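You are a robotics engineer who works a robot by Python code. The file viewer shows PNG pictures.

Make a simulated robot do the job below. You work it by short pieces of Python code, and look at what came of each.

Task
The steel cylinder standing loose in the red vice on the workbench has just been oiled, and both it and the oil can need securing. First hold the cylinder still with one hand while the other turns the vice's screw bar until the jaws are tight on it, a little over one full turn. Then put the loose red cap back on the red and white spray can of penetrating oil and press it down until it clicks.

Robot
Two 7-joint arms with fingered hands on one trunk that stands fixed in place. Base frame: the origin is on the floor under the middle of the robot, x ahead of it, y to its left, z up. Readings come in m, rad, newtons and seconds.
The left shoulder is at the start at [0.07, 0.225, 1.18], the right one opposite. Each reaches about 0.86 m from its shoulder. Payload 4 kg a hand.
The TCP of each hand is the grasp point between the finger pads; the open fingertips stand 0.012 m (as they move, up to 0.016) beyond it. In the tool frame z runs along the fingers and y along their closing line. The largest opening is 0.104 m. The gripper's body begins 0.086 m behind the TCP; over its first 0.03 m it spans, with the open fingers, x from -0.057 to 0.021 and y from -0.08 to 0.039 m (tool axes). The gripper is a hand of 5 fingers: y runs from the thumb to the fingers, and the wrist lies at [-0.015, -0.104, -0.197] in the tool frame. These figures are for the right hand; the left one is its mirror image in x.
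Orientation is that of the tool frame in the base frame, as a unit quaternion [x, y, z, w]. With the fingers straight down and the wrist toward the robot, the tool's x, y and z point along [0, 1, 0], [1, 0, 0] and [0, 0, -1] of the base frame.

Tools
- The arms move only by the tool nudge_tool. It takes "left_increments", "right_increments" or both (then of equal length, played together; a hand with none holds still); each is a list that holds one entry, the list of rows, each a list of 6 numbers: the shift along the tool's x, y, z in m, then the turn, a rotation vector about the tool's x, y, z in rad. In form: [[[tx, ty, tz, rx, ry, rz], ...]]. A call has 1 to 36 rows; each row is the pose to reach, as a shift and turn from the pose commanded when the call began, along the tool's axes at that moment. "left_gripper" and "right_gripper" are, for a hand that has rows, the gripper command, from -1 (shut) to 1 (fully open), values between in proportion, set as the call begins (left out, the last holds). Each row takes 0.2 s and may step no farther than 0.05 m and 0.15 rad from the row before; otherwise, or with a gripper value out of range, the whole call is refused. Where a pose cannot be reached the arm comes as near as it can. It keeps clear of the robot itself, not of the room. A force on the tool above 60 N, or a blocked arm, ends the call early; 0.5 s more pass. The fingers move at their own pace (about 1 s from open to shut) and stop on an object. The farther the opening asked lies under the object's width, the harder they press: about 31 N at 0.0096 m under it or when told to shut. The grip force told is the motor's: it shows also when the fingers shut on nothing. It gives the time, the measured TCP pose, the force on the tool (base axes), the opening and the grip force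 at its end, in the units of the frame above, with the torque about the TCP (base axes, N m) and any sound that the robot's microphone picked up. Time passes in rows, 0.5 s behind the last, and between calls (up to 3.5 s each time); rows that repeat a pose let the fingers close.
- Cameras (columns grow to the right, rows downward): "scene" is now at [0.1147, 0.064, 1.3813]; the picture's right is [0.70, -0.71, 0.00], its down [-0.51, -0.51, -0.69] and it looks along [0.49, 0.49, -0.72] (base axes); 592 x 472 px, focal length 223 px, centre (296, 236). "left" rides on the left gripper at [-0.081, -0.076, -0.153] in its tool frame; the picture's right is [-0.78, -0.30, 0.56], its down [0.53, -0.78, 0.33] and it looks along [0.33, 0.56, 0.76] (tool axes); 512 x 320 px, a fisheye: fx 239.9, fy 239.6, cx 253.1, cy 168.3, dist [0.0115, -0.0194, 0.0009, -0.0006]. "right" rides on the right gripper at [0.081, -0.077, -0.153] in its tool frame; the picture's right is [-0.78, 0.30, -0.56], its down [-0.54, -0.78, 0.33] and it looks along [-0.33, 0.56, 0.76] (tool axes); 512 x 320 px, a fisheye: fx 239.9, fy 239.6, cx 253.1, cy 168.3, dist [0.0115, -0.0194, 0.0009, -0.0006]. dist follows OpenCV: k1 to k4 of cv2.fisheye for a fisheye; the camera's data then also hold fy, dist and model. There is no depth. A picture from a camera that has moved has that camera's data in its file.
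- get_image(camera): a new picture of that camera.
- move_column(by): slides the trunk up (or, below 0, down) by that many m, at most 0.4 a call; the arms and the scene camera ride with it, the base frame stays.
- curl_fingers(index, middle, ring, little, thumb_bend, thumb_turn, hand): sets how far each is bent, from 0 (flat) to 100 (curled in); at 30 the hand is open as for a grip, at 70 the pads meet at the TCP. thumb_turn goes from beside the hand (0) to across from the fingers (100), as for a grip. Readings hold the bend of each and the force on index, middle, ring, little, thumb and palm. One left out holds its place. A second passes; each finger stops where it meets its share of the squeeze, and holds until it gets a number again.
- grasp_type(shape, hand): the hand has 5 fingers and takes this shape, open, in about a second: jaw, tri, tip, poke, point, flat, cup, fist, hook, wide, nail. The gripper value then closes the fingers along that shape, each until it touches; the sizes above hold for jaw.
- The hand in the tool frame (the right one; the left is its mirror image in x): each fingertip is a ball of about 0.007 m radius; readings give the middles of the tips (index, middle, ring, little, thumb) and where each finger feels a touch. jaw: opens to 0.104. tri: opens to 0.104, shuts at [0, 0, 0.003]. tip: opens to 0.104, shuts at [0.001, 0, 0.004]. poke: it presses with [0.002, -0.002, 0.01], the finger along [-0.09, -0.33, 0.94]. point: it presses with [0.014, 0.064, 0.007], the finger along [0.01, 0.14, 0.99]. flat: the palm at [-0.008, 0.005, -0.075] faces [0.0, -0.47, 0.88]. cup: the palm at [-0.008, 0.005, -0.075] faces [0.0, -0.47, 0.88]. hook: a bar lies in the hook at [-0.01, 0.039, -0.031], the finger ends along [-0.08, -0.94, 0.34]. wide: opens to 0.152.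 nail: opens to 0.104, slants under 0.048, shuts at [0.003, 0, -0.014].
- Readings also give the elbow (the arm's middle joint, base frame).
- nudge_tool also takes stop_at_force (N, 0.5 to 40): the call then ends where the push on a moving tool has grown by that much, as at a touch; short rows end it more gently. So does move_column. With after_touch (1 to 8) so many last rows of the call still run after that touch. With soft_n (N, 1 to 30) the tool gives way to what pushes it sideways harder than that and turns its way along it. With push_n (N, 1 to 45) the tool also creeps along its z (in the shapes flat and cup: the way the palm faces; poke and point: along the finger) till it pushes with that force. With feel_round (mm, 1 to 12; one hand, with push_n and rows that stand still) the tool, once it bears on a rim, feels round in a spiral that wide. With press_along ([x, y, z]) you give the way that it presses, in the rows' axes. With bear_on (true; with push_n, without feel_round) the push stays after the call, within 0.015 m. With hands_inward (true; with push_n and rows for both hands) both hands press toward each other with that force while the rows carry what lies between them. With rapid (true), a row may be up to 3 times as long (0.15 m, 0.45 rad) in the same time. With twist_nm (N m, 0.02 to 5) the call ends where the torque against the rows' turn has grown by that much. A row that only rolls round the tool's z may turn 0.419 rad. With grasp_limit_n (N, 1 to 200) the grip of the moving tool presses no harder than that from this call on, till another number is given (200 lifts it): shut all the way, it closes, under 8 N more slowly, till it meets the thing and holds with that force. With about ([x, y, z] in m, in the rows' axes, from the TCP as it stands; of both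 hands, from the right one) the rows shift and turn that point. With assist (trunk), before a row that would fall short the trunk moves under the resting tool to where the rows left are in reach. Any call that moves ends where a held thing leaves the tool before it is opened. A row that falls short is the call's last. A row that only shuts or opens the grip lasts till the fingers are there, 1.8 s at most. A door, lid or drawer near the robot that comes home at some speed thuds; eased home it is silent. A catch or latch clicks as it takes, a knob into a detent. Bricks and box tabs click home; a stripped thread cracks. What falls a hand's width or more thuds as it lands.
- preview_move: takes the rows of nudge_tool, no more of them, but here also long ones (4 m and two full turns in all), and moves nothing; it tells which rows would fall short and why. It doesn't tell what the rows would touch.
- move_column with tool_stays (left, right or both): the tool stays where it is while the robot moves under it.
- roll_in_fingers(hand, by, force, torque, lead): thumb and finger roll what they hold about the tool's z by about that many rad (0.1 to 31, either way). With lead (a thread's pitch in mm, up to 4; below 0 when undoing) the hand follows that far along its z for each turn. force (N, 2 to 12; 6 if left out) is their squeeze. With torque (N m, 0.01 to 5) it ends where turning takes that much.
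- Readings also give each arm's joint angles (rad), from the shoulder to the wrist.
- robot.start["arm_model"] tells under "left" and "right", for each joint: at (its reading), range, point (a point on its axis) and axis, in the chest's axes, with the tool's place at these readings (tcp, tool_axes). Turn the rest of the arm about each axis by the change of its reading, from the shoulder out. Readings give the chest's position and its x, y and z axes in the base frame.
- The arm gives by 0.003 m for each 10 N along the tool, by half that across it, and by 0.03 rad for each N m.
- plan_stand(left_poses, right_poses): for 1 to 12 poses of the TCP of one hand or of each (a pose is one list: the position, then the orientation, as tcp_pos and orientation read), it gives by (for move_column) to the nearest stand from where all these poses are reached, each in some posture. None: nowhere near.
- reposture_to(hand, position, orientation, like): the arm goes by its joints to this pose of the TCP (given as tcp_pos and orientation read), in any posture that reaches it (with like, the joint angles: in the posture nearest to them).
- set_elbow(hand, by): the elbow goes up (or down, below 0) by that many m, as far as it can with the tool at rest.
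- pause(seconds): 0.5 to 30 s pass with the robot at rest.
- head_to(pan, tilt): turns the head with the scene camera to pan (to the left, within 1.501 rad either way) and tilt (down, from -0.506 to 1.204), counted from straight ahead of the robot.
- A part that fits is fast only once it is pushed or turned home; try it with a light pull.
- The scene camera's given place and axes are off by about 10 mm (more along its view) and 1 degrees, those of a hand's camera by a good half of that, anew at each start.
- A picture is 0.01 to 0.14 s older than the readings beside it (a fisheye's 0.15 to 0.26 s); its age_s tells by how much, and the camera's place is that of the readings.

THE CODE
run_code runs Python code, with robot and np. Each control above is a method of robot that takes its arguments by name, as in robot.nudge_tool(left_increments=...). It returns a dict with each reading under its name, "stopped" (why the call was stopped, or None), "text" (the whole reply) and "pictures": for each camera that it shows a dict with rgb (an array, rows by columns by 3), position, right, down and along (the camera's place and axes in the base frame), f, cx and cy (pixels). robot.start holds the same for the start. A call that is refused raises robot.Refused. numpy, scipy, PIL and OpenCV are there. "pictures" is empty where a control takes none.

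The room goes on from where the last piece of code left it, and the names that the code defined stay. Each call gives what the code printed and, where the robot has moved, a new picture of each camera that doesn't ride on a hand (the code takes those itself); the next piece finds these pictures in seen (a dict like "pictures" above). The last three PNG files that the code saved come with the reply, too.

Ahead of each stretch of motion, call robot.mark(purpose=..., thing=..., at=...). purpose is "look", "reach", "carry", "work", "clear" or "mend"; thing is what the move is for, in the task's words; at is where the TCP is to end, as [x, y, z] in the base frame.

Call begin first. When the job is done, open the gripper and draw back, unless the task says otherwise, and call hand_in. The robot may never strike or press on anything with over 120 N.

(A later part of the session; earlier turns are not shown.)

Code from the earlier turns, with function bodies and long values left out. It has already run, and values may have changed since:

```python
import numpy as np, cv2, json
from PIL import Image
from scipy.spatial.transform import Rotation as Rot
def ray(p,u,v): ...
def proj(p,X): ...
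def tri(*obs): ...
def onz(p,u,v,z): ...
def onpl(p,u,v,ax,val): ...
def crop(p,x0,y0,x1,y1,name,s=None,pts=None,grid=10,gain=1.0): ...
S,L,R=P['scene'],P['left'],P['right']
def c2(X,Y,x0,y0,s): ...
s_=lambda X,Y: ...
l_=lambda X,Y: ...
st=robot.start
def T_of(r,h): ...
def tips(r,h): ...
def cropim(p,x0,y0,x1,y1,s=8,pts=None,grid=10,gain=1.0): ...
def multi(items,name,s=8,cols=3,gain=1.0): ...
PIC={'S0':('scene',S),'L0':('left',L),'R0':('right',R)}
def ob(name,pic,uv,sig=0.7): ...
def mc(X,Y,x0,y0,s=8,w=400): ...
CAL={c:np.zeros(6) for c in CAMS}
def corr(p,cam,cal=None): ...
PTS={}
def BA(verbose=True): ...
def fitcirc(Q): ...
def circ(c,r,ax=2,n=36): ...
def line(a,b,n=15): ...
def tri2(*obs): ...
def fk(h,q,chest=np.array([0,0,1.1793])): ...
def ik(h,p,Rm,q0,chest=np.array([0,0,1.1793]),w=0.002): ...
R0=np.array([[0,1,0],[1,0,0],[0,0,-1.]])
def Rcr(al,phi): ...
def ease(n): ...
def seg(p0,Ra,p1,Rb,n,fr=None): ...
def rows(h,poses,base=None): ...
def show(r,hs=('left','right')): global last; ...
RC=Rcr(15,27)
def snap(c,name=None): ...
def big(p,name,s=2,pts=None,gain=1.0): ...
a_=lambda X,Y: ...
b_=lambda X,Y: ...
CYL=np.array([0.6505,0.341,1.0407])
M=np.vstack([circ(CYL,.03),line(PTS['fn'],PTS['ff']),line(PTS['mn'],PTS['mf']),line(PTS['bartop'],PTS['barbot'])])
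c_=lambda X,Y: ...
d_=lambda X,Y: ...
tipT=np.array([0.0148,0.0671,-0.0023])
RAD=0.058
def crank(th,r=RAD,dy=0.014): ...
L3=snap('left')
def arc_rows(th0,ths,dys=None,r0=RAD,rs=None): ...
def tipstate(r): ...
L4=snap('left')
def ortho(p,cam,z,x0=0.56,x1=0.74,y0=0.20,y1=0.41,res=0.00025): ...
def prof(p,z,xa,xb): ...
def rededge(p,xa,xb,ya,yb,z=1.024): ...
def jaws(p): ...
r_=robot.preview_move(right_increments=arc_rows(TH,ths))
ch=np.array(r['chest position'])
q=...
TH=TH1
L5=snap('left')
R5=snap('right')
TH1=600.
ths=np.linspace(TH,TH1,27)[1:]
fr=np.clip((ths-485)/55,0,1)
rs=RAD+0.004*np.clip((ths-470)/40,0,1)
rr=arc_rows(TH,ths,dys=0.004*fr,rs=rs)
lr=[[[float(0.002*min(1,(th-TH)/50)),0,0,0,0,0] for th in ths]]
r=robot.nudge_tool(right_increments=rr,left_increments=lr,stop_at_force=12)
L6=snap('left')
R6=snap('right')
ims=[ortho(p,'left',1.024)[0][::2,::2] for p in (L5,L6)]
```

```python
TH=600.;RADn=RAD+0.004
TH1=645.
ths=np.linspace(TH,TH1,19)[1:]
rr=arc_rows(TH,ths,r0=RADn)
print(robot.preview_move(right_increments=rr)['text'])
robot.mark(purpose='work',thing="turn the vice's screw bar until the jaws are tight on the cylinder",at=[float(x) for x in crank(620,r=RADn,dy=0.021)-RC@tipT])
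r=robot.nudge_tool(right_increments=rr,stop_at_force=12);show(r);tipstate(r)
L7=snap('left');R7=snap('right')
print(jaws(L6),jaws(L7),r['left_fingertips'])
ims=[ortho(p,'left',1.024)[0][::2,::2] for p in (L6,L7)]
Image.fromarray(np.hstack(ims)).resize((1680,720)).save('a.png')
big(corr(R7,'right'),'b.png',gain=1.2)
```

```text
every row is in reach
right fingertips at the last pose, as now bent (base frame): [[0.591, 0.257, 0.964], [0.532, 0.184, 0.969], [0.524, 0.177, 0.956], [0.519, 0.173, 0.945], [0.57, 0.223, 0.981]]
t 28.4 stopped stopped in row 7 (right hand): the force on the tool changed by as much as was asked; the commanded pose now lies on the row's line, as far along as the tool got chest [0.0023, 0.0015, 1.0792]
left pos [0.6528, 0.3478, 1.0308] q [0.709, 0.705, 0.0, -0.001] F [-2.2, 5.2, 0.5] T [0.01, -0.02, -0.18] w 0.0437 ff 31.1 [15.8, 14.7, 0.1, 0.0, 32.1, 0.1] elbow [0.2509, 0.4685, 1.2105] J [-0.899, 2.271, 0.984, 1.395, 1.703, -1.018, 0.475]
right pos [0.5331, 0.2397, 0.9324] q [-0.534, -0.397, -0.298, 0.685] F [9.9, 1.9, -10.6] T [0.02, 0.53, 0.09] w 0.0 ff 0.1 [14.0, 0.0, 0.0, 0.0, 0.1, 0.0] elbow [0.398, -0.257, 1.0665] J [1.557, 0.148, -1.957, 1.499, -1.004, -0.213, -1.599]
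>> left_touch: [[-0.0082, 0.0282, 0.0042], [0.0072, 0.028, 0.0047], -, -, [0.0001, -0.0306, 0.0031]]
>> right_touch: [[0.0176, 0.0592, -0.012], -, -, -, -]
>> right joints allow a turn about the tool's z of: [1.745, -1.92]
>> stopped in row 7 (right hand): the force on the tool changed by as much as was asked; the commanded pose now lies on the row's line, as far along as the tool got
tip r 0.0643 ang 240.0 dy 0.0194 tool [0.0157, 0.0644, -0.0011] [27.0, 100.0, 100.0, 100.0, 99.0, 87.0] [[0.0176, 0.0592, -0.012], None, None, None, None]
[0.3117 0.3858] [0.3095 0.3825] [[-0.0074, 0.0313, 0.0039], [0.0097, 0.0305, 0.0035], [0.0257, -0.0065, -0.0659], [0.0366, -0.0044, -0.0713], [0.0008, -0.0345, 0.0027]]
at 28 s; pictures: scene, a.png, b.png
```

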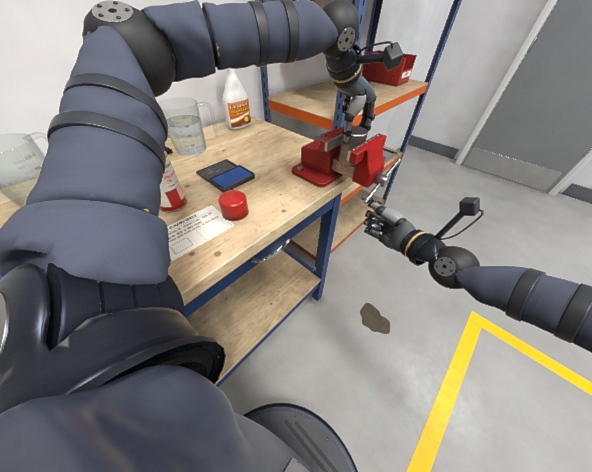

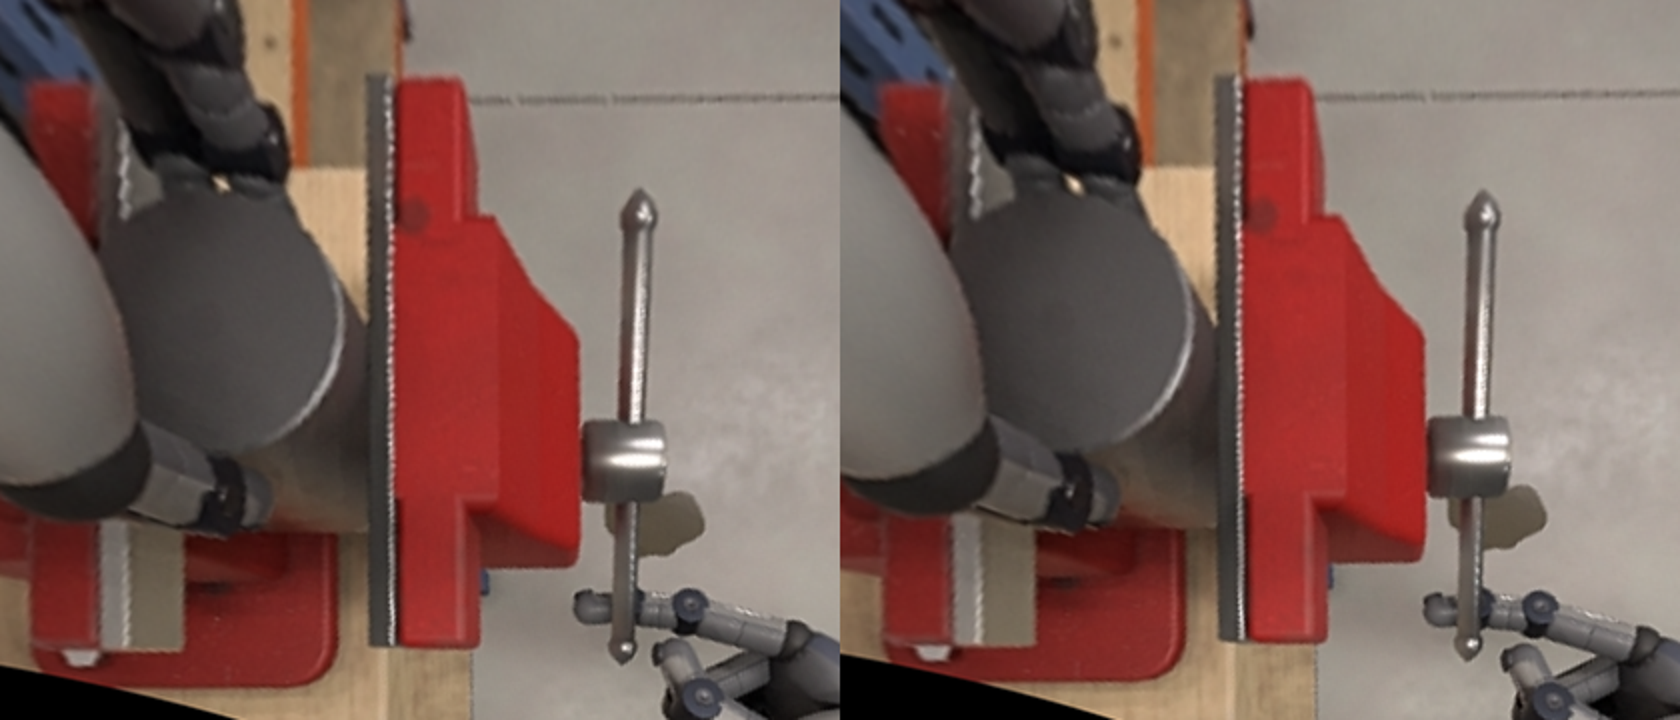

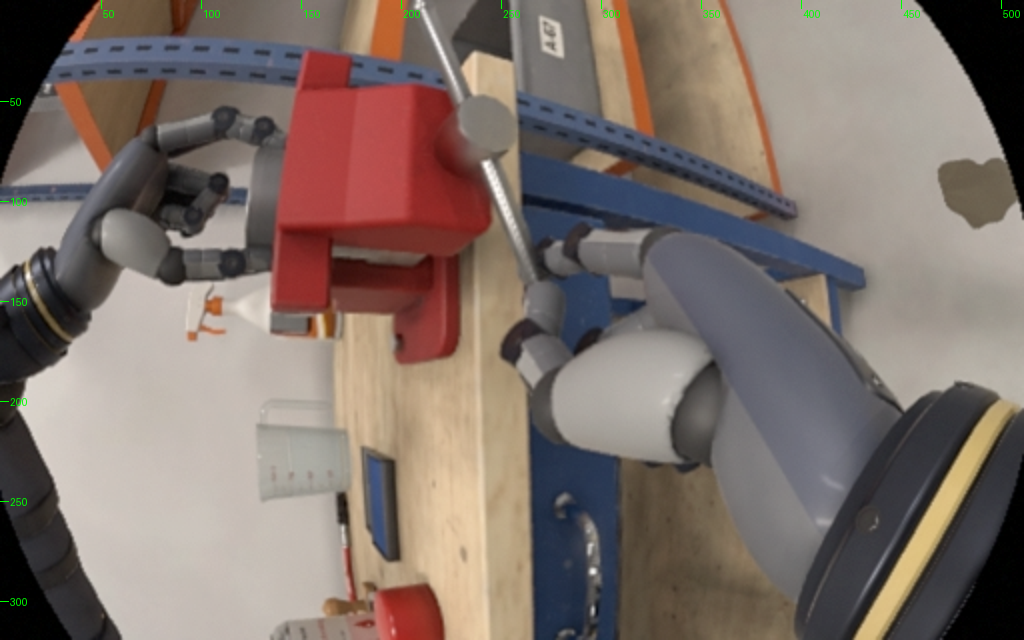

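```python
def barang(p,cam,uvs,y):
    q=corr(p,cam);P_=[onpl(q,u,v,1,y) for u,v in uvs];d=P_[1]-P_[0];return np.degrees(np.arctan2(d[0],d[2]))%360
d=np.array([-0.12,0.15,0.98])
rr=[[[float(x) for x in RC.T@(d*0.002*(i+1))]+[0,0,0] for i in range(9)]]
robot.mark(purpose='work',thing="tighten the vice's screw bar",at=[0.532,0.241,0.937])
r=robot.nudge_tool(right_increments=rr,stop_at_force=11);show(r);tipstate(r)
L8=snap('left');R8=snap('right')
print(jaws(L7),jaws(L8),r['left_fingertips'])
def orthoY(p,cam,y,x0=0.55,x1=0.75,z0=0.88,z1=1.06,res=0.0003):
    q=corr(p,cam);xs=np.arange(x0,x1,res);zs=np.arange(z1,z0,-res)
    Z,X=np.meshgrid(zs,xs,indexing='ij');Q=np.c_[X.ravel(),np.full(X.size,y),Z.ravel()]
    uv=proj(q,Q).reshape(X.shape+(2,)).astype(np.float32)
    return cv2.remap(p['rgb'],uv[...,0],uv[...,1],cv2.INTER_CUBIC)
Image.fromarray(np.hstack([orthoY(p,'right',0.2435) for p in (R6,R7,R8)])).save('a.png')
big(corr(L8,'left'),'b.png',gain=1.2)
```

```text
t 30.9 stopped stopped in row 9 (right hand): the force on the tool changed by as much as was asked; the commanded pose now lies on the row's line, as far along as the tool got chest [0.0036, 0.0018, 1.0793]
left pos [0.6526, 0.3479, 1.0309] q [0.713, 0.701, -0.002, 0.0] F [0.8, 2.1, 0.9] T [-0.01, -0.09, -0.27] w 0.0436 ff 31.5 [16.3, 13.5, 0.0, 0.0, 30.9, 0.0] elbow [0.2558, 0.4661, 1.2089] J [-0.899, 2.267, 0.988, 1.393, 1.712, -1.019, 0.459]
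right pos [0.5355, 0.2398, 0.9346] q [-0.545, -0.383, -0.283, 0.69] F [9.7, 3.2, -13.1] T [0.04, 0.61, 0.14] w 0.0959 ff 0.1 [14.9, 0.0, 0.0, 0.0, 0.1, 0.0] elbow [0.4021, -0.2557, 1.0759] J [1.585, 0.145, -1.969, 1.506, -0.948, -0.192, -1.587]
>> left_touch: [[-0.0089, 0.0277, 0.004], [0.007, 0.0271, 0.0033], -, -, [0.0001, -0.0308, 0.0031]]
>> right_touch: [[0.0193, 0.0545, -0.0113], -, -, -, -]
>> right joints allow a turn about the tool's z of: [1.745, -1.92]
>> stopped in row 9 (right hand): the force on the tool changed by as much as was asked; the commanded pose now lies on the row's line, as far along as the tool got
tip r 0.0653 ang 244.3 dy 0.0200 tool [0.0171, 0.0584, 0.0012] [32.0, 100.0, 100.0, 100.0, 99.0, 87.0] [[0.0193, 0.0545, -0.0113], None, None, None, None]
[0.3095 0.3825] [0.3107 0.3843] [[-0.0086, 0.032, 0.0037], [0.0086, 0.0319, 0.004], [0.0257, -0.0065, -0.0659], [0.0366, -0.0044, -0.0713], [0.0008, -0.0345, 0.0027]]
at 31 s; pictures: scene, b.png
```

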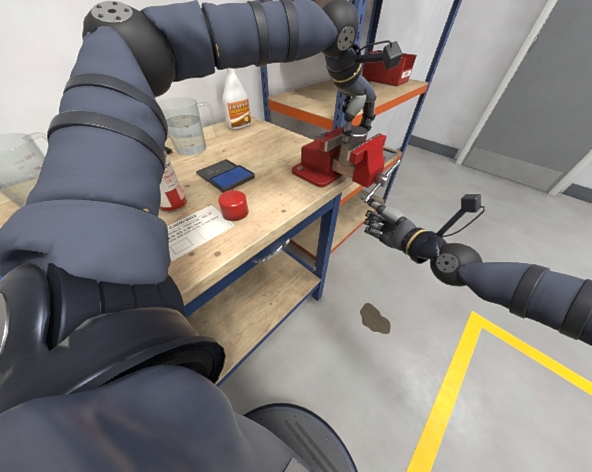

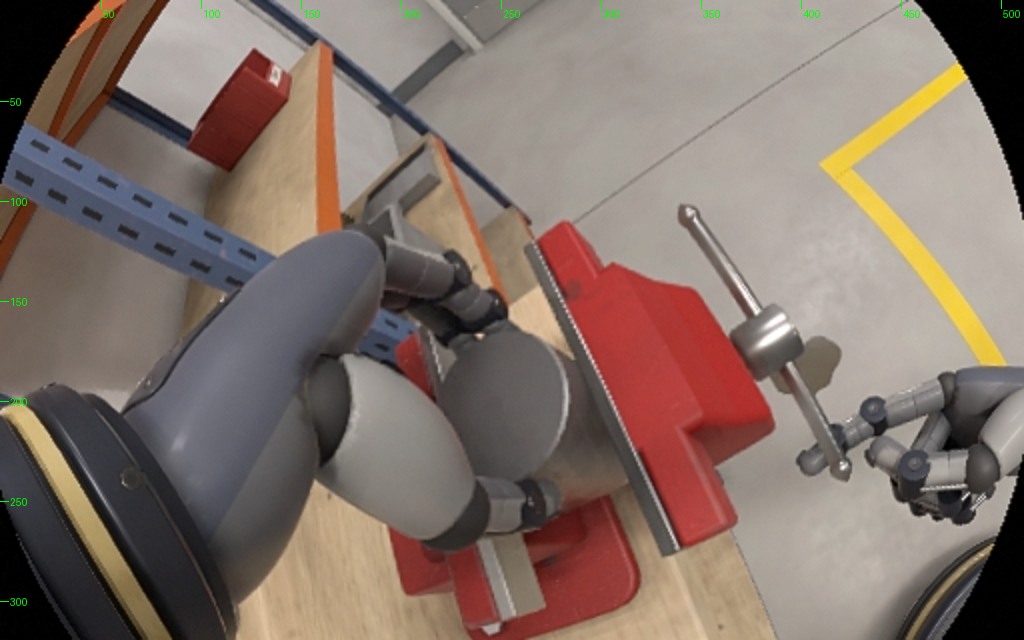

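```python
ims=[orthoY(p,'right',0.2435,res=0.0004) for p in (R6,R7,R8)]
Image.fromarray(np.hstack(ims)).save('a.png')
Image.fromarray(np.hstack([np.array(cropim(p,190,0,310,170,s=4,gain=1.2)) for p in (R6,R7,R8)])).save('b.png')
```

```text
at 31 s; pictures: a.png, b.png
```

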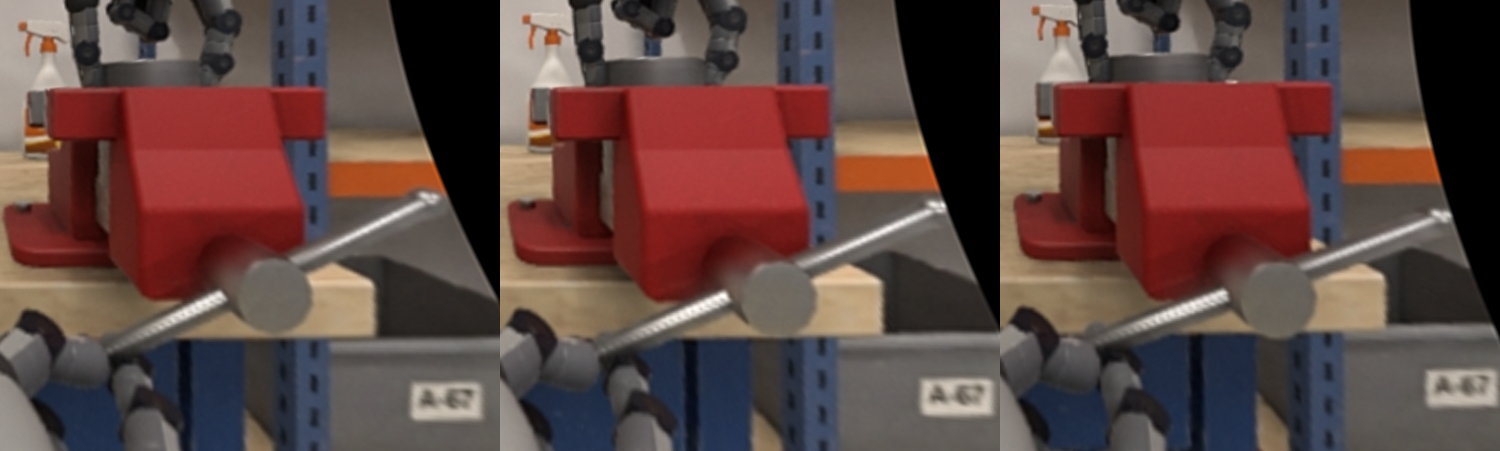

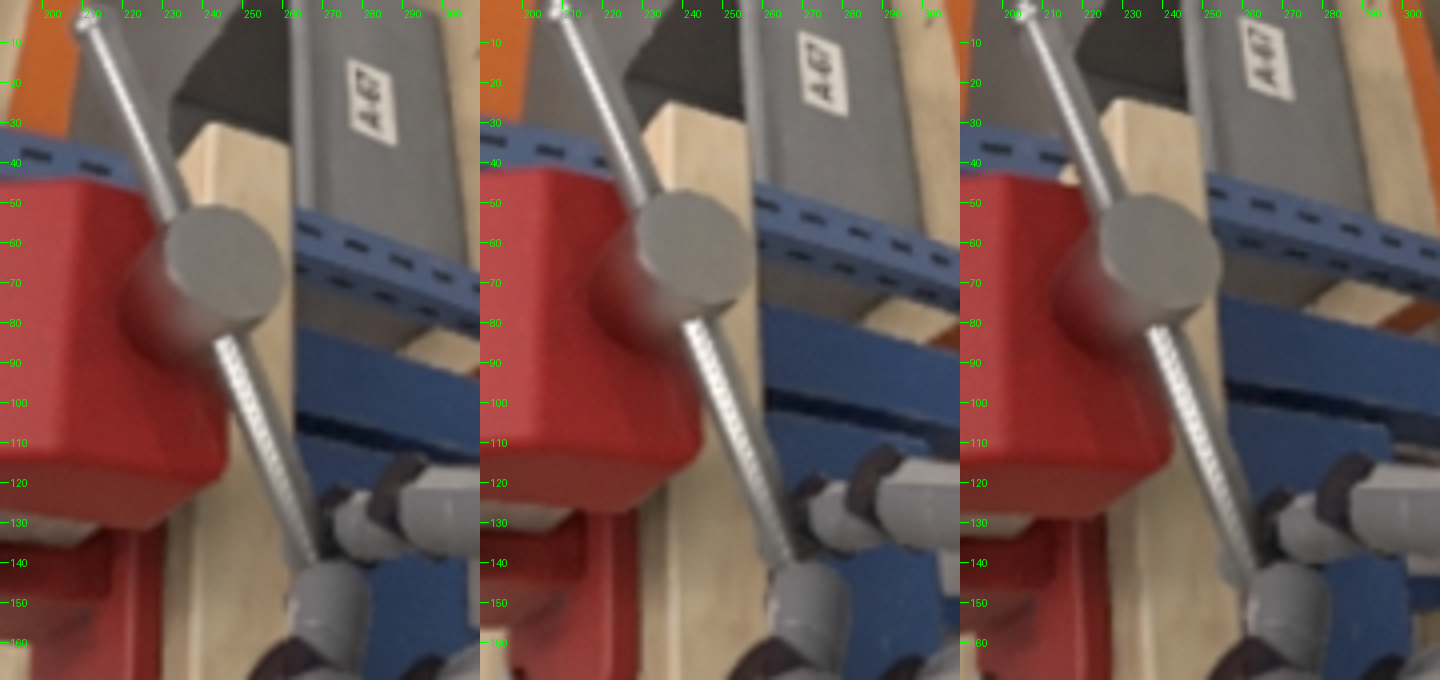

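```python
from scipy.interpolate import CubicSpline, PchipInterpolator
def spl(W,n,fr=None):
    W=np.array(W,float);s=np.r_[0,np.cumsum(np.linalg.norm(np.diff(W,axis=0),axis=1))];s/=s[-1]
    f=PchipInterpolator(s,W,axis=0);return f(ease(n) if fr is None else fr)
D=spl([[0,0,0],[0.005,-0.001,-0.022],[0.003,-0.035,-0.032],[-0.03,-0.14,-0.02]],10)
print(D)
rr=[[[float(x) for x in RC.T@d]+[0,0,0] for d in D]]
print(robot.preview_move(right_increments=rr)['text'])
robot.mark(purpose='clear',thing="the vice's screw bar",at=[0.503,0.10,0.93])
r=robot.nudge_tool(right_increments=rr);show(r)
L9=snap('left');R9=snap('right')
print(jaws(L8),jaws(L9))
Image.fromarray(np.hstack([orthoY(p,'right',0.2435,res=0.0004) for p in (R8,R9)])).save('a.png')
big(corr(L9,'left'),'b.png',gain=1.2);big(corr(R9,'right'),'c.png',gain=1.2)
```

```text
[[ 0.0014 -0.     -0.0055]
 [ 0.0047 -0.0006 -0.0191]
 [ 0.0044 -0.0137 -0.0289]
 [ 0.0026 -0.0389 -0.032 ]
 [-0.0007 -0.0601 -0.0318]
 [-0.006  -0.0812 -0.031 ]
 [-0.0131 -0.1023 -0.0289]
 [-0.0219 -0.1233 -0.0249]
 [-0.0279 -0.1358 -0.0214]
 [-0.03   -0.14   -0.02  ]]
every row is in reach
right fingertips at the last pose, as now bent (base frame): [[0.556, 0.115, 0.914], [0.5, 0.042, 0.918], [0.491, 0.035, 0.906], [0.486, 0.031, 0.895], [0.539, 0.081, 0.926]]
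t 34.1 stopped None chest [0.0009, 0.0011, 1.0794]
left pos [0.6503, 0.3484, 1.0306] q [0.713, 0.701, 0.001, 0.0] F [2.6, 5.7, -2.5] T [0.05, -0.08, -0.36] w 0.0433 ff 31.5 [17.6, 15.2, 0.1, 0.1, 31.5, 0.0] elbow [0.2558, 0.4661, 1.2089] J [-0.901, 2.267, 0.986, 1.391, 1.709, -1.014, 0.456]
right pos [0.4984, 0.1006, 0.9298] q [-0.538, -0.391, -0.293, 0.686] F [-0.6, 0.8, 0.5] T [-0.03, 0.02, 0.01] w 0.0959 ff 0.0 [0.0, 0.0, 0.0, 0.0, 0.0, 0.0] elbow [0.35, -0.398, 1.0473] J [1.475, 0.606, -1.869, 1.866, -1.187, -0.113, -1.614]
>> left_touch: [[-0.0084, 0.0292, 0.0037], [0.0081, 0.0294, 0.004], -, -, [-0.0003, -0.0301, 0.0034]]
>> right joints allow a turn about the tool's z of: [6.283, -3.142]
[0.3107 0.3843] [0.312  0.3863]
at 34 s; pictures: scene, a.png, b.png, c.png
```

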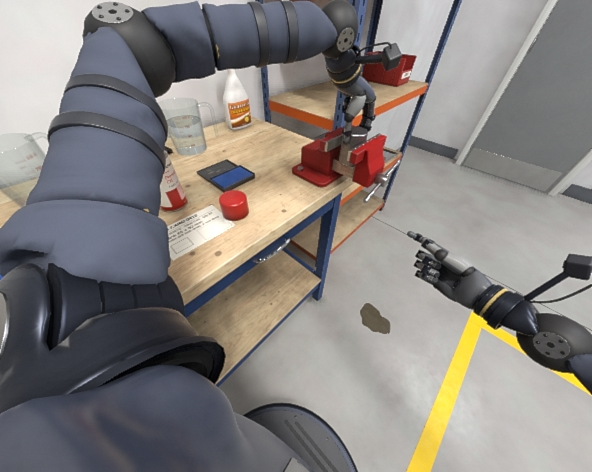

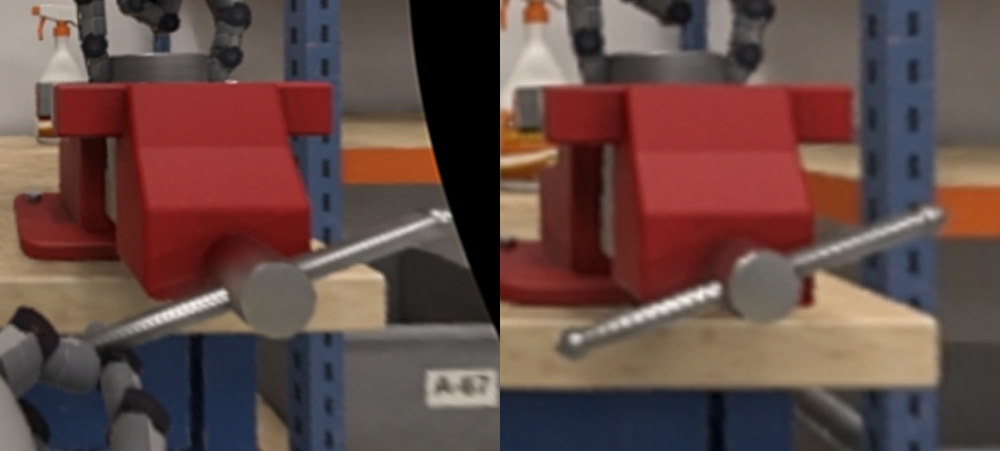

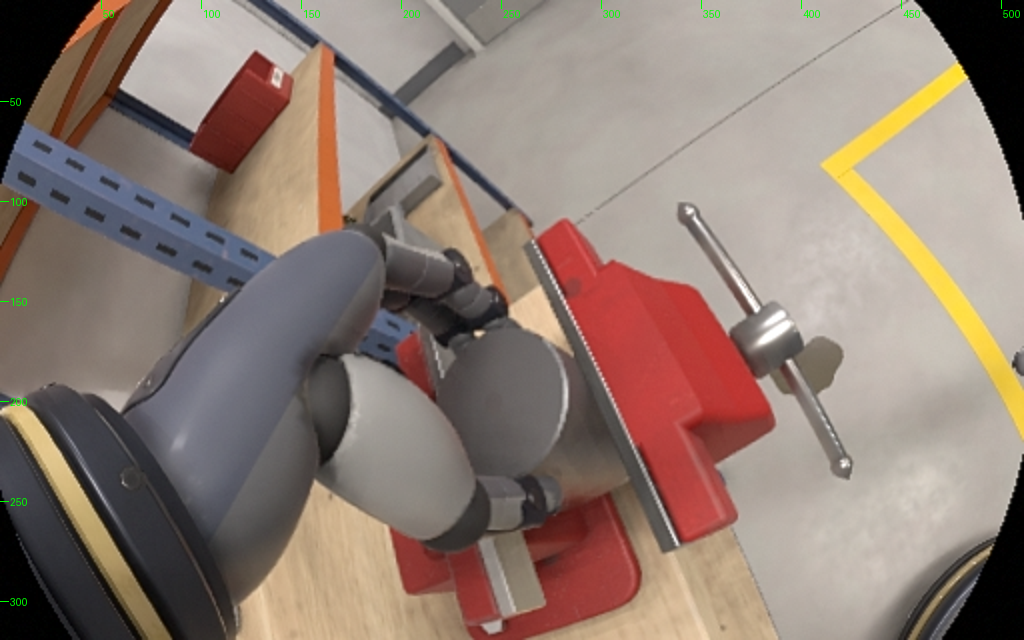

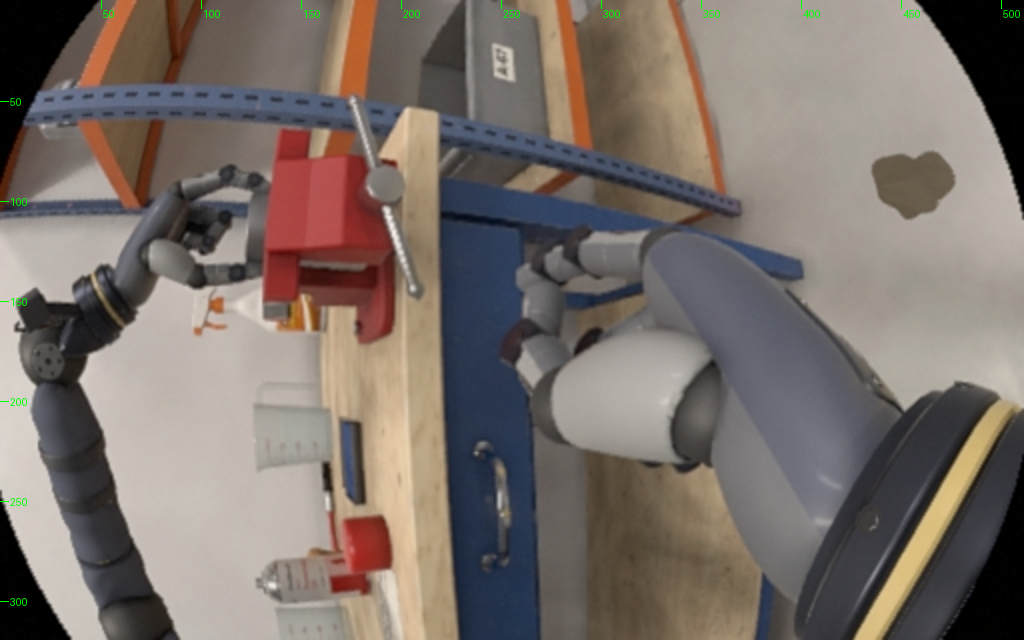

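```python
PIC['R9']=('right',R9);S9=seen['scene'];PIC['S9']=('scene',S9)
def avg(c,n=6):
    ps=[robot.get_image(camera=c)['pictures'][c] for _ in range(n)]
    p=dict(ps[0]);p['rgb']=np.mean([q['rgb'] for q in ps],0).round().astype(np.uint8);return p
R9=avg('right');PIC['R9']=('right',R9)
cropim(R9,115,245,215,320,s=11,gain=1.2).save('a.png')
cropim(S,145,172,265,255,s=9,gain=1.0).save('b.png')
cropim(S9,150,135,270,240,s=8,gain=1.0).save('c.png')
```

```text
at 34 s; pictures: a.png, b.png, c.png
```

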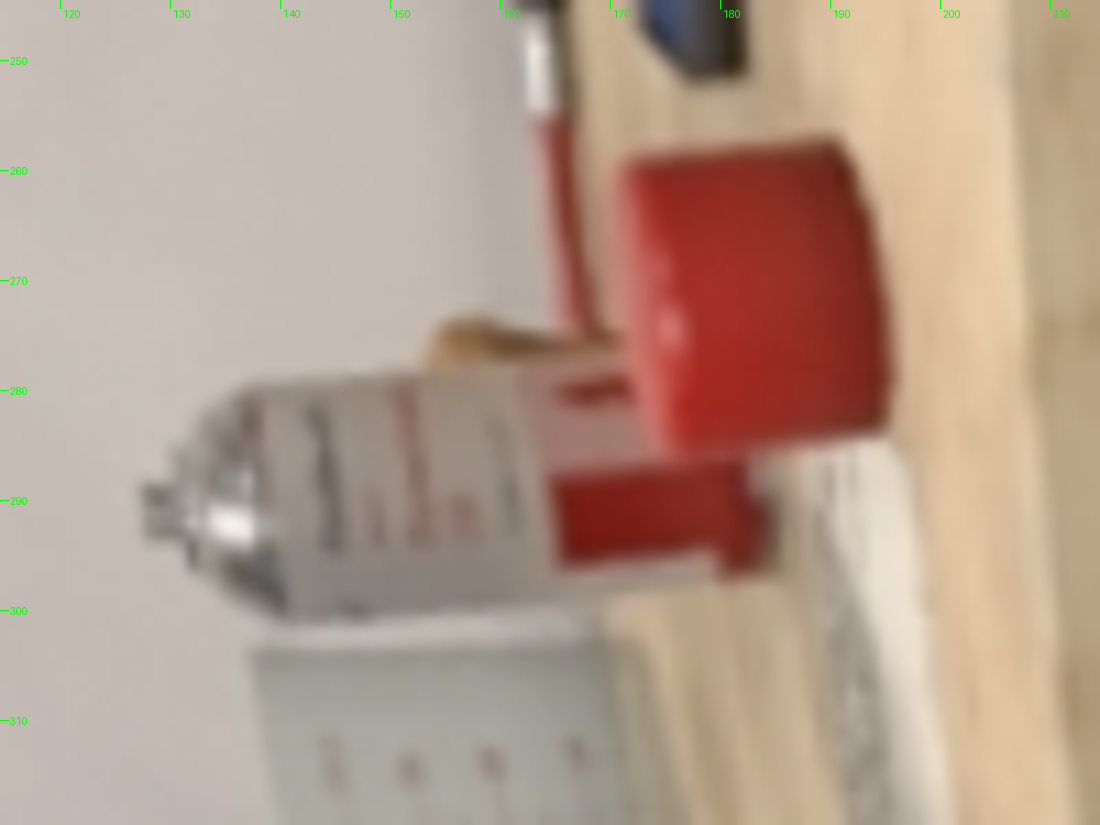

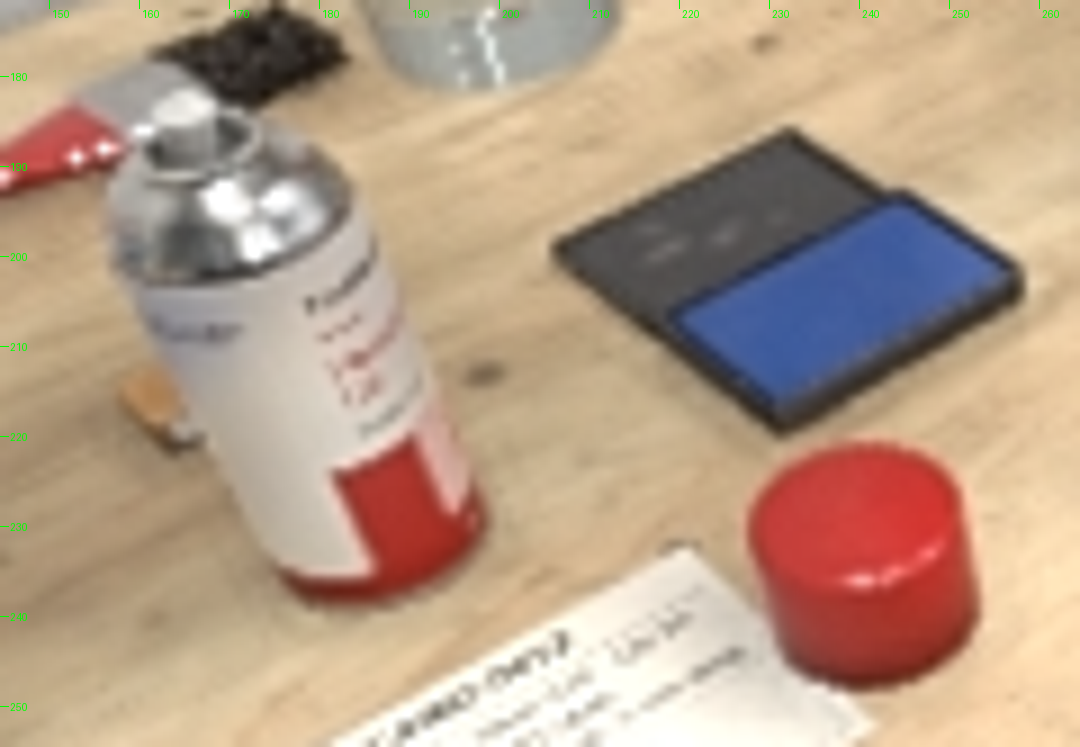

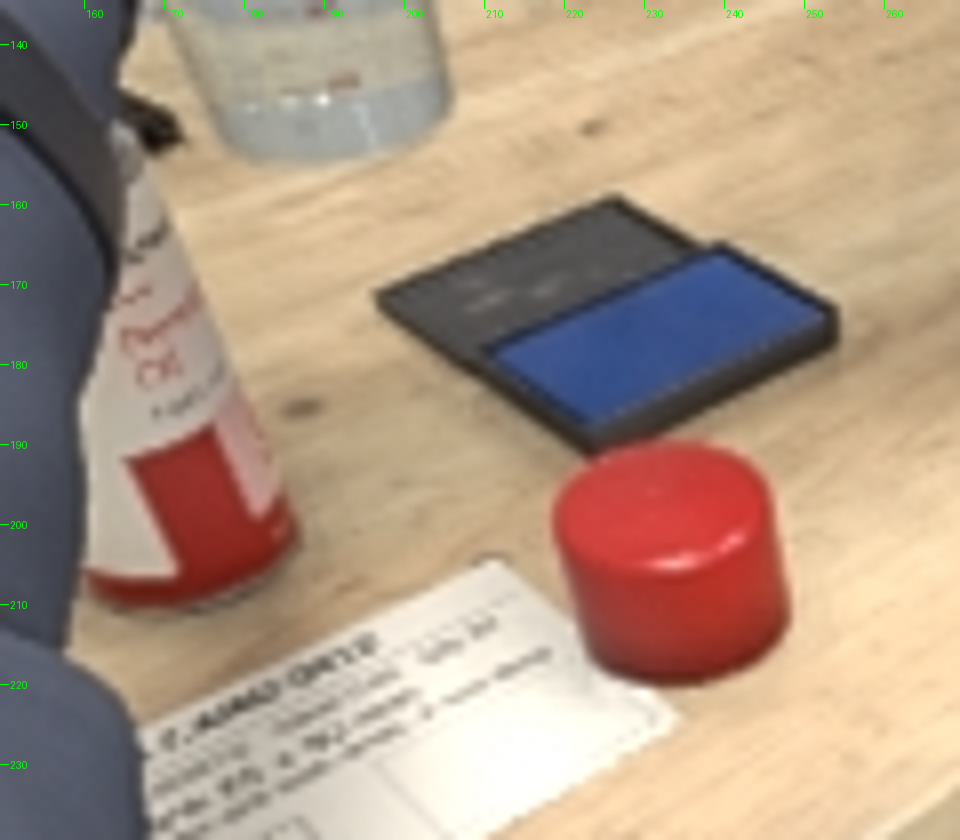

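```python
e_=lambda X,Y:c2(X,Y,115,245,11); f_=lambda X,Y:c2(X,Y,145,172,9); g_=lambda X,Y:c2(X,Y,150,135,8)
ob('noz','R9',e_(143,510),.6);ob('noz','S0',f_(185,108),.6)
ob('captop','R9',e_(640,310),.8);ob('captop','S9',g_(663,505),.6)
ob('labUL','R9',e_(558,570));ob('labUL','S0',f_(331,473));ob('labUL','S9',g_(124,460))
ob('labUR','R9',e_(551,480));ob('labUR','S0',f_(413,435));ob('labUR','S9',g_(213,423))
ob('k4','S9',g_(300,408),.5);ob('card1','S9',g_(497,556));ob('card2','S9',g_(684,716));ob('pad1','S9',g_(826,307));ob('pad2','S9',g_(593,424))
BA(False)
for n in ['noz','captop','labUL','labUR','k4','card1','cyl']: print(n,PTS[n])
print(CAL)
R9c,Sc,Lc,S9c=corr(R9,'right'),corr(S,'scene'),corr(L,'left'),corr(S9,'scene')
def axdist(p,uv,c):
    o,d=ray(p,*uv);n=np.array([-d[1],d[0]])/np.hypot(d[0],d[1]);t=((np.array(c[:2])-o[:2])@d[:2])/(d[:2]@d[:2]);return round(float((o[:2]-c[:2])@n),4),round(float(o[2]+t*d[2]),4)
for uv in [(250,387),(287,620),(520,362),(560,603),(760,582),(175,445),(192,565),(143,483),(146,538)]: print('can',uv,axdist(R9c,e_(*uv),PTS['noz']))
for uv in [(625,160),(838,138),(675,460),(888,432)]: print('cap',uv,axdist(R9c,e_(*uv),PTS['captop']))
for uv in [(110,255),(350,180),(275,560),(484,510)]: print('canS',uv,axdist(Sc,f_(*uv),PTS['noz']))
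print(fitcirc([onz(Lc,*c2(X,Y,215,200,6),PTS['captop'][2]) for X,Y in [(517,290),(615,180),(712,275),(612,383),(545,212),(685,208),(685,352),(545,355)]]))
```

```text
noz [0.2511 0.5943 1.0606]
captop [0.3393 0.4556 0.9457]
labUL [0.2375 0.5644 0.9583]
labUR [0.2627 0.5638 0.9576]
k4 [0.3131 0.6432 0.9027]
card1 [0.3144 0.5233 0.9027]
cyl [0.6498 0.3404 1.0404]
{'scene': array([ 0.0104,  0.0048,  0.0229, -0.0036,  0.0296,  0.0049]), 'left': array([-0.0016,  0.0023,  0.0035, -0.0171, -0.0054, -0.0141]), 'right': array([-0.0021,  0.0024,  0.0003, -0.0071,  0.0036,  0.0022])}
can (250, 387) (-0.0298, 1.0282)
can (287, 620) (0.0306, 1.0281)
can (520, 362) (-0.0309, 0.9574)
can (560, 603) (0.0328, 0.9577)
can (760, 582) (0.0338, 0.9052)
can (175, 445) (-0.0161, 1.0497)
can (192, 565) (0.0149, 1.05)
can (143, 483) (-0.0068, 1.0594)
can (146, 538) (0.0073, 1.0608)
cap (625, 160) (-0.0315, 0.9453)
cap (838, 138) (-0.0318, 0.9004)
cap (675, 460) (0.0305, 0.9444)
cap (888, 432) (0.0304, 0.9)
canS (110, 255) (0.032, 1.0274)
canS (350, 180) (-0.0304, 1.0277)
canS (275, 560) (0.0318, 0.9106)
canS (484, 510) (-0.0293, 0.8995)
(array([0.3395, 0.4559]), np.float64(0.03123452649011498), np.float64(0.0002728271646244221))
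at 34 s; pictures: none, as the robot has not moved
```

```python
CAP=np.array([0.3395,0.4558,0.9452]);CAN=np.array([0.251,0.5943,1.028])
def Ryaw(a): return Rot.from_rotvec([0,0,np.radians(a)]).as_matrix()@R0
ch=np.array(r['chest position'])
def campose(p,Rm,cam='left'):
    # model of the hand camera for a TCP pose, from picture L and the start pose
    p0,Ra=T_of(st,cam);q=dict(corr(PIC['L0'][1] if cam=='left' else PIC['R0'][1],cam));A=Rm@Ra.T
    q['position']=p+A@(q['position']-p0)
    for k in('right','down','along'): q[k]=A@q[k]
    return q
for yaw in [-20,0,20,40]:
    q=np.array(r['left_joint angles']);print('yaw',yaw)
    W=[[.65,.348,1.03],[.62,.355,1.10],[.5,.40,1.09],[.36,.45,1.03],[CAP[0],CAP[1],.931],[.33,.47,1.06],[CAN[0],CAN[1],1.11],[CAN[0],CAN[1],1.057]]
    for i,w in enumerate(W):
        Rm=Ryaw(yaw*min(1,i/3));q,e=ik('left',np.array(w),Rm,q,ch);o=fk('left',q,ch)[2]
        print('  ',w,q.round(2),round(e,4),'elbow',o[3].round(2),'wrist',o[5].round(2),'can px',proj(campose(np.array(w),Rm),CAN+[0,0,.02]).round())
print('jug2',onz(corr(S9,'scene'),20,200,0.9))
```

```text
yaw -20
   [0.65, 0.348, 1.03] [-0.9   2.27  0.98  1.4   1.7  -1.01  0.48] 0.0 elbow [0.25 0.47 1.21] wrist [0.55 0.36 1.23] can px [191. 493.]
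   [0.62, 0.355, 1.1] [-0.8   2.23  1.06  1.37  1.81 -1.16  0.28] 0.0 elbow [0.23 0.48 1.22] wrist [0.52 0.38 1.3 ] can px [245. 487.]
   [0.5, 0.4, 1.09] [-0.62  1.83  1.1   1.73  1.76 -1.35  0.19] 0.0 elbow [0.14 0.54 1.16] wrist [0.4  0.44 1.29] can px [255. 463.]
   [0.36, 0.45, 1.03] [-0.58  1.31  1.3   2.05  1.73 -1.64 -0.04] 0.0 elbow [0.04 0.55 1.02] wrist [0.27 0.5  1.23] can px [199. 406.]
   [np.float64(0.3395), np.float64(0.4558), 0.931] [-0.66  1.06  1.18  2.17  1.59 -1.52 -0.17] 0.0 elbow [-0.01  0.52  0.96] wrist [0.25 0.51 1.13] can px [ 79. 405.]
   [0.33, 0.47, 1.06] [-0.54  1.31  1.4   1.99  1.78 -1.79 -0.07] 0.0 elbow [0.04 0.55 1.02] wrist [0.24 0.52 1.26] can px [218. 363.]
   [np.float64(0.251), np.float64(0.5943), 1.11] [-1.06  1.31  2.06  1.56  1.82 -2.01 -0.46] 0.0001 elbow [0.01 0.55 1.05] wrist [0.16 0.64 1.31] can px [288. 218.]
   [np.float64(0.251), np.float64(0.5943), 1.057] [-1.05  1.17  1.91  1.66  1.84 -1.87 -0.52] 0.0 elbow [-0.03  0.54  1.03] wrist [0.16 0.64 1.25] can px [259. 207.]
yaw 0
   [0.65, 0.348, 1.03] [-0.9   2.27  0.98  1.4   1.7  -1.01  0.48] 0.0 elbow [0.25 0.47 1.21] wrist [0.55 0.36 1.23] can px [191. 493.]
   [0.62, 0.355, 1.1] [-0.77  2.24  1.02  1.4   1.75 -1.17  0.44] 0.0 elbow [0.23 0.47 1.23] wrist [0.52 0.37 1.3 ] can px [217. 475.]
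   [0.5, 0.4, 1.09] [-0.56  1.85  1.05  1.8   1.63 -1.38  0.48] 0.0 elbow [0.14 0.54 1.17] wrist [0.4  0.42 1.29] can px [207. 439.]
   [0.36, 0.45, 1.03] [-0.53  1.31  1.27  2.16  1.53 -1.7   0.34] 0.0 elbow [0.04 0.55 1.02] wrist [0.26 0.47 1.23] can px [156. 362.]
   [np.float64(0.3395), np.float64(0.4558), 0.931] [-0.63  1.03  1.17  2.3   1.36 -1.56  0.21] 0.0 elbow [-0.01  0.52  0.95] wrist [0.24 0.47 1.13] can px [ 53. 345.]
   [0.33, 0.47, 1.06] [-0.49  1.3   1.39  2.11  1.6  -1.84  0.28] 0.0 elbow [0.04 0.55 1.02] wrist [0.23 0.49 1.26] can px [184. 330.]
   [np.float64(0.251), np.float64(0.5943), 1.11] [-0.88  1.28  1.97  1.7   1.62 -2.01 -0.15] 0.0001 elbow [0.01 0.55 1.04] wrist [0.15 0.61 1.31] can px [288. 218.]
   [np.float64(0.251), np.float64(0.5943), 1.057] [-0.87  1.14  1.83  1.81  1.62 -1.88 -0.19] 0.0 elbow [-0.02  0.53  1.01] wrist [0.15 0.61 1.25] can px [259. 207.]
yaw 20
   [0.65, 0.348, 1.03] [-0.9   2.27  0.98  1.4   1.7  -1.01  0.48] 0.0 elbow [0.25 0.47 1.21] wrist [0.55 0.36 1.23] can px [191. 493.]
   [0.62, 0.355, 1.1] [-0.74  2.27  0.98  1.42  1.7  -1.19  0.59] 0.0 elbow [0.23 0.47 1.24] wrist [0.51 0.36 1.3 ] can px [193. 460.]
   [0.5, 0.4, 1.09] [-0.52  1.9   0.98  1.84  1.53 -1.43  0.76] 0.0 elbow [0.14 0.53 1.18] wrist [0.4  0.39 1.29] can px [170. 406.]
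   [0.36, 0.45, 1.03] [-0.48  1.35  1.21  2.25  1.37 -1.81  0.73] 0.0 elbow [0.05 0.55 1.03] wrist [0.26 0.43 1.23] can px [131. 313.]
   [np.float64(0.3395), np.float64(0.4558), 0.931] [-0.61  1.06  1.11  2.4   1.15 -1.66  0.62] 0.0 elbow [-0.01  0.52  0.95] wrist [0.24 0.43 1.13] can px [ 43. 286.]
   [0.33, 0.47, 1.06] [-0.44  1.33  1.33  2.21  1.43 -1.93  0.64] 0.0 elbow [0.05 0.55 1.02] wrist [0.23 0.45 1.26] can px [164. 290.]
   [np.float64(0.251), np.float64(0.5943), 1.11] [-0.9   1.26  1.99  1.83  1.45 -2.01  0.16] 0.0001 elbow [0.   0.55 1.03] wrist [0.15 0.57 1.31] can px [288. 218.]
   [np.float64(0.251), np.float64(0.5943), 1.057] [-0.9   1.12  1.85  1.94  1.45 -1.87  0.14] 0.0 elbow [-0.03  0.53  1.  ] wrist [0.15 0.57 1.25] can px [259. 207.]
yaw 40
   [0.65, 0.348, 1.03] [-0.9   2.27  0.98  1.4   1.7  -1.01  0.48] 0.0 elbow [0.25 0.47 1.21] wrist [0.55 0.36 1.23] can px [191. 493.]
   [0.62, 0.355, 1.1] [-0.73  2.29  0.95  1.43  1.66 -1.21  0.73] 0.0 elbow [0.23 0.46 1.24] wrist [0.51 0.35 1.3 ] can px [172. 443.]
   [0.5, 0.4, 1.09] [-0.48  1.97  0.92  1.86  1.47 -1.5   1.03] 0.0 elbow [0.15 0.52 1.2 ] wrist [0.4  0.37 1.29] can px [144. 368.]
   [0.36, 0.45, 1.03] [ 0.61  2.21 -0.36  2.29  1.57 -1.2   1.23] 0.0001 elbow [-0.02  0.49  1.25] wrist [0.27 0.39 1.23] can px [121. 261.]
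   [np.float64(0.3395), np.float64(0.4558), 0.931] [ 0.64  2.18 -0.73  2.45  1.2  -1.02  1.44] 0.0 elbow [-0.02  0.5   1.23] wrist [0.25 0.4  1.13] can px [ 44. 229.]
   [0.33, 0.47, 1.06] [ 0.78  2.27 -0.44  2.26  1.67 -1.24  1.06] 0.0 elbow [-0.06  0.48  1.24] wrist [0.24 0.41 1.26] can px [156. 248.]
   [np.float64(0.251), np.float64(0.5943), 1.11] [ 1.07  2.37 -0.7   1.93  1.8  -1.32  0.5 ] 0.0 elbow [-0.12  0.47  1.2 ] wrist [0.16 0.54 1.31] can px [288. 218.]
   [np.float64(0.251), np.float64(0.5943), 1.057] [ 1.14  2.39 -0.87  2.04  1.71 -1.19  0.54] 0.0 elbow [-0.13  0.46  1.19] wrist [0.16 0.54 1.25] can px [259. 207.]
jug2 [-0.0124  0.8824  0.9   ]
at 34 s; pictures: none, as the robot has not moved
```

```python
robot.mark(purpose='clear',thing='steel cylinder',at=[0.65,0.347,1.18])
r=robot.nudge_tool(left_increments=[[[0]*6]],left_gripper=0.85);show(r,['left']);print(r['left_fingertips'])
if r['left_grip_width']>0.08:
    r=robot.move_column(by=0.15);show(r)
L10=snap('left','L10');R10=snap('right','R10')
big(corr(L10,'left'),'a.png',gain=1.2,pts=circ(CYL+[0,0.0065,0],.03));big(corr(R10,'right'),'b.png',gain=1.2,pts=np.vstack([circ(CAN,.031),circ(CAP,.031)]))
print(jaws(L10))
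```

```text
t 37.0 stopped None chest [0.0005, -0.0006, 1.0793]
left pos [0.6502, 0.3486, 1.0309] q [0.72, 0.694, 0.002, 0.0] F [-0.2, 1.0, 0.2] T [0.01, -0.02, 0.0] w 0.0952 ff 0.2 [0.1, 0.1, 0.0, 0.1, 0.1, 0.0] elbow [0.255, 0.4662, 1.2096] J [-0.908, 2.262, 0.991, 1.386, 1.719, -1.009, 0.424]
>> left_mean force: [0.45, 0.57, 0.03]
>> right_mean force: [-0.09, 0.04, -0.1]
>> left joints allow a turn about the tool's z of: [1.222, -1.222]
[[-0.0092, 0.0565, 0.0048], [0.0085, 0.0551, 0.0042], [0.0257, -0.0068, -0.0568], [0.0354, -0.008, -0.0619], [-0.0001, -0.056, 0.0029]]
t 39.5 stopped None chest [0.0004, 0.0015, 1.2275]
left pos [0.6501, 0.3492, 1.1794] q [0.72, 0.694, 0.002, 0.0] F [0.0, -0.4, 0.0] T [0.03, 0.0, 0.0] w 0.0952 ff 0.0 [0.0, 0.0, 0.1, 0.0, 0.1, 0.0] elbow [0.2526, 0.4699, 1.3583] J [-0.909, 2.262, 0.995, 1.384, 1.719, -1.009, 0.422]
right pos [0.4981, 0.0975, 1.0787] q [-0.538, -0.391, -0.292, 0.687] F [0.1, 0.1, 0.9] T [0.01, -0.03, 0.0] w 0.0959 ff 0.1 [0.0, 0.1, 0.1, 0.0, 0.0, 0.0] elbow [0.3501, -0.3994, 1.1987] J [1.484, 0.606, -1.88, 1.866, -1.215, -0.119, -1.583]
[0.3092 0.3827]
at 39 s; pictures: scene, a.png, b.png
```

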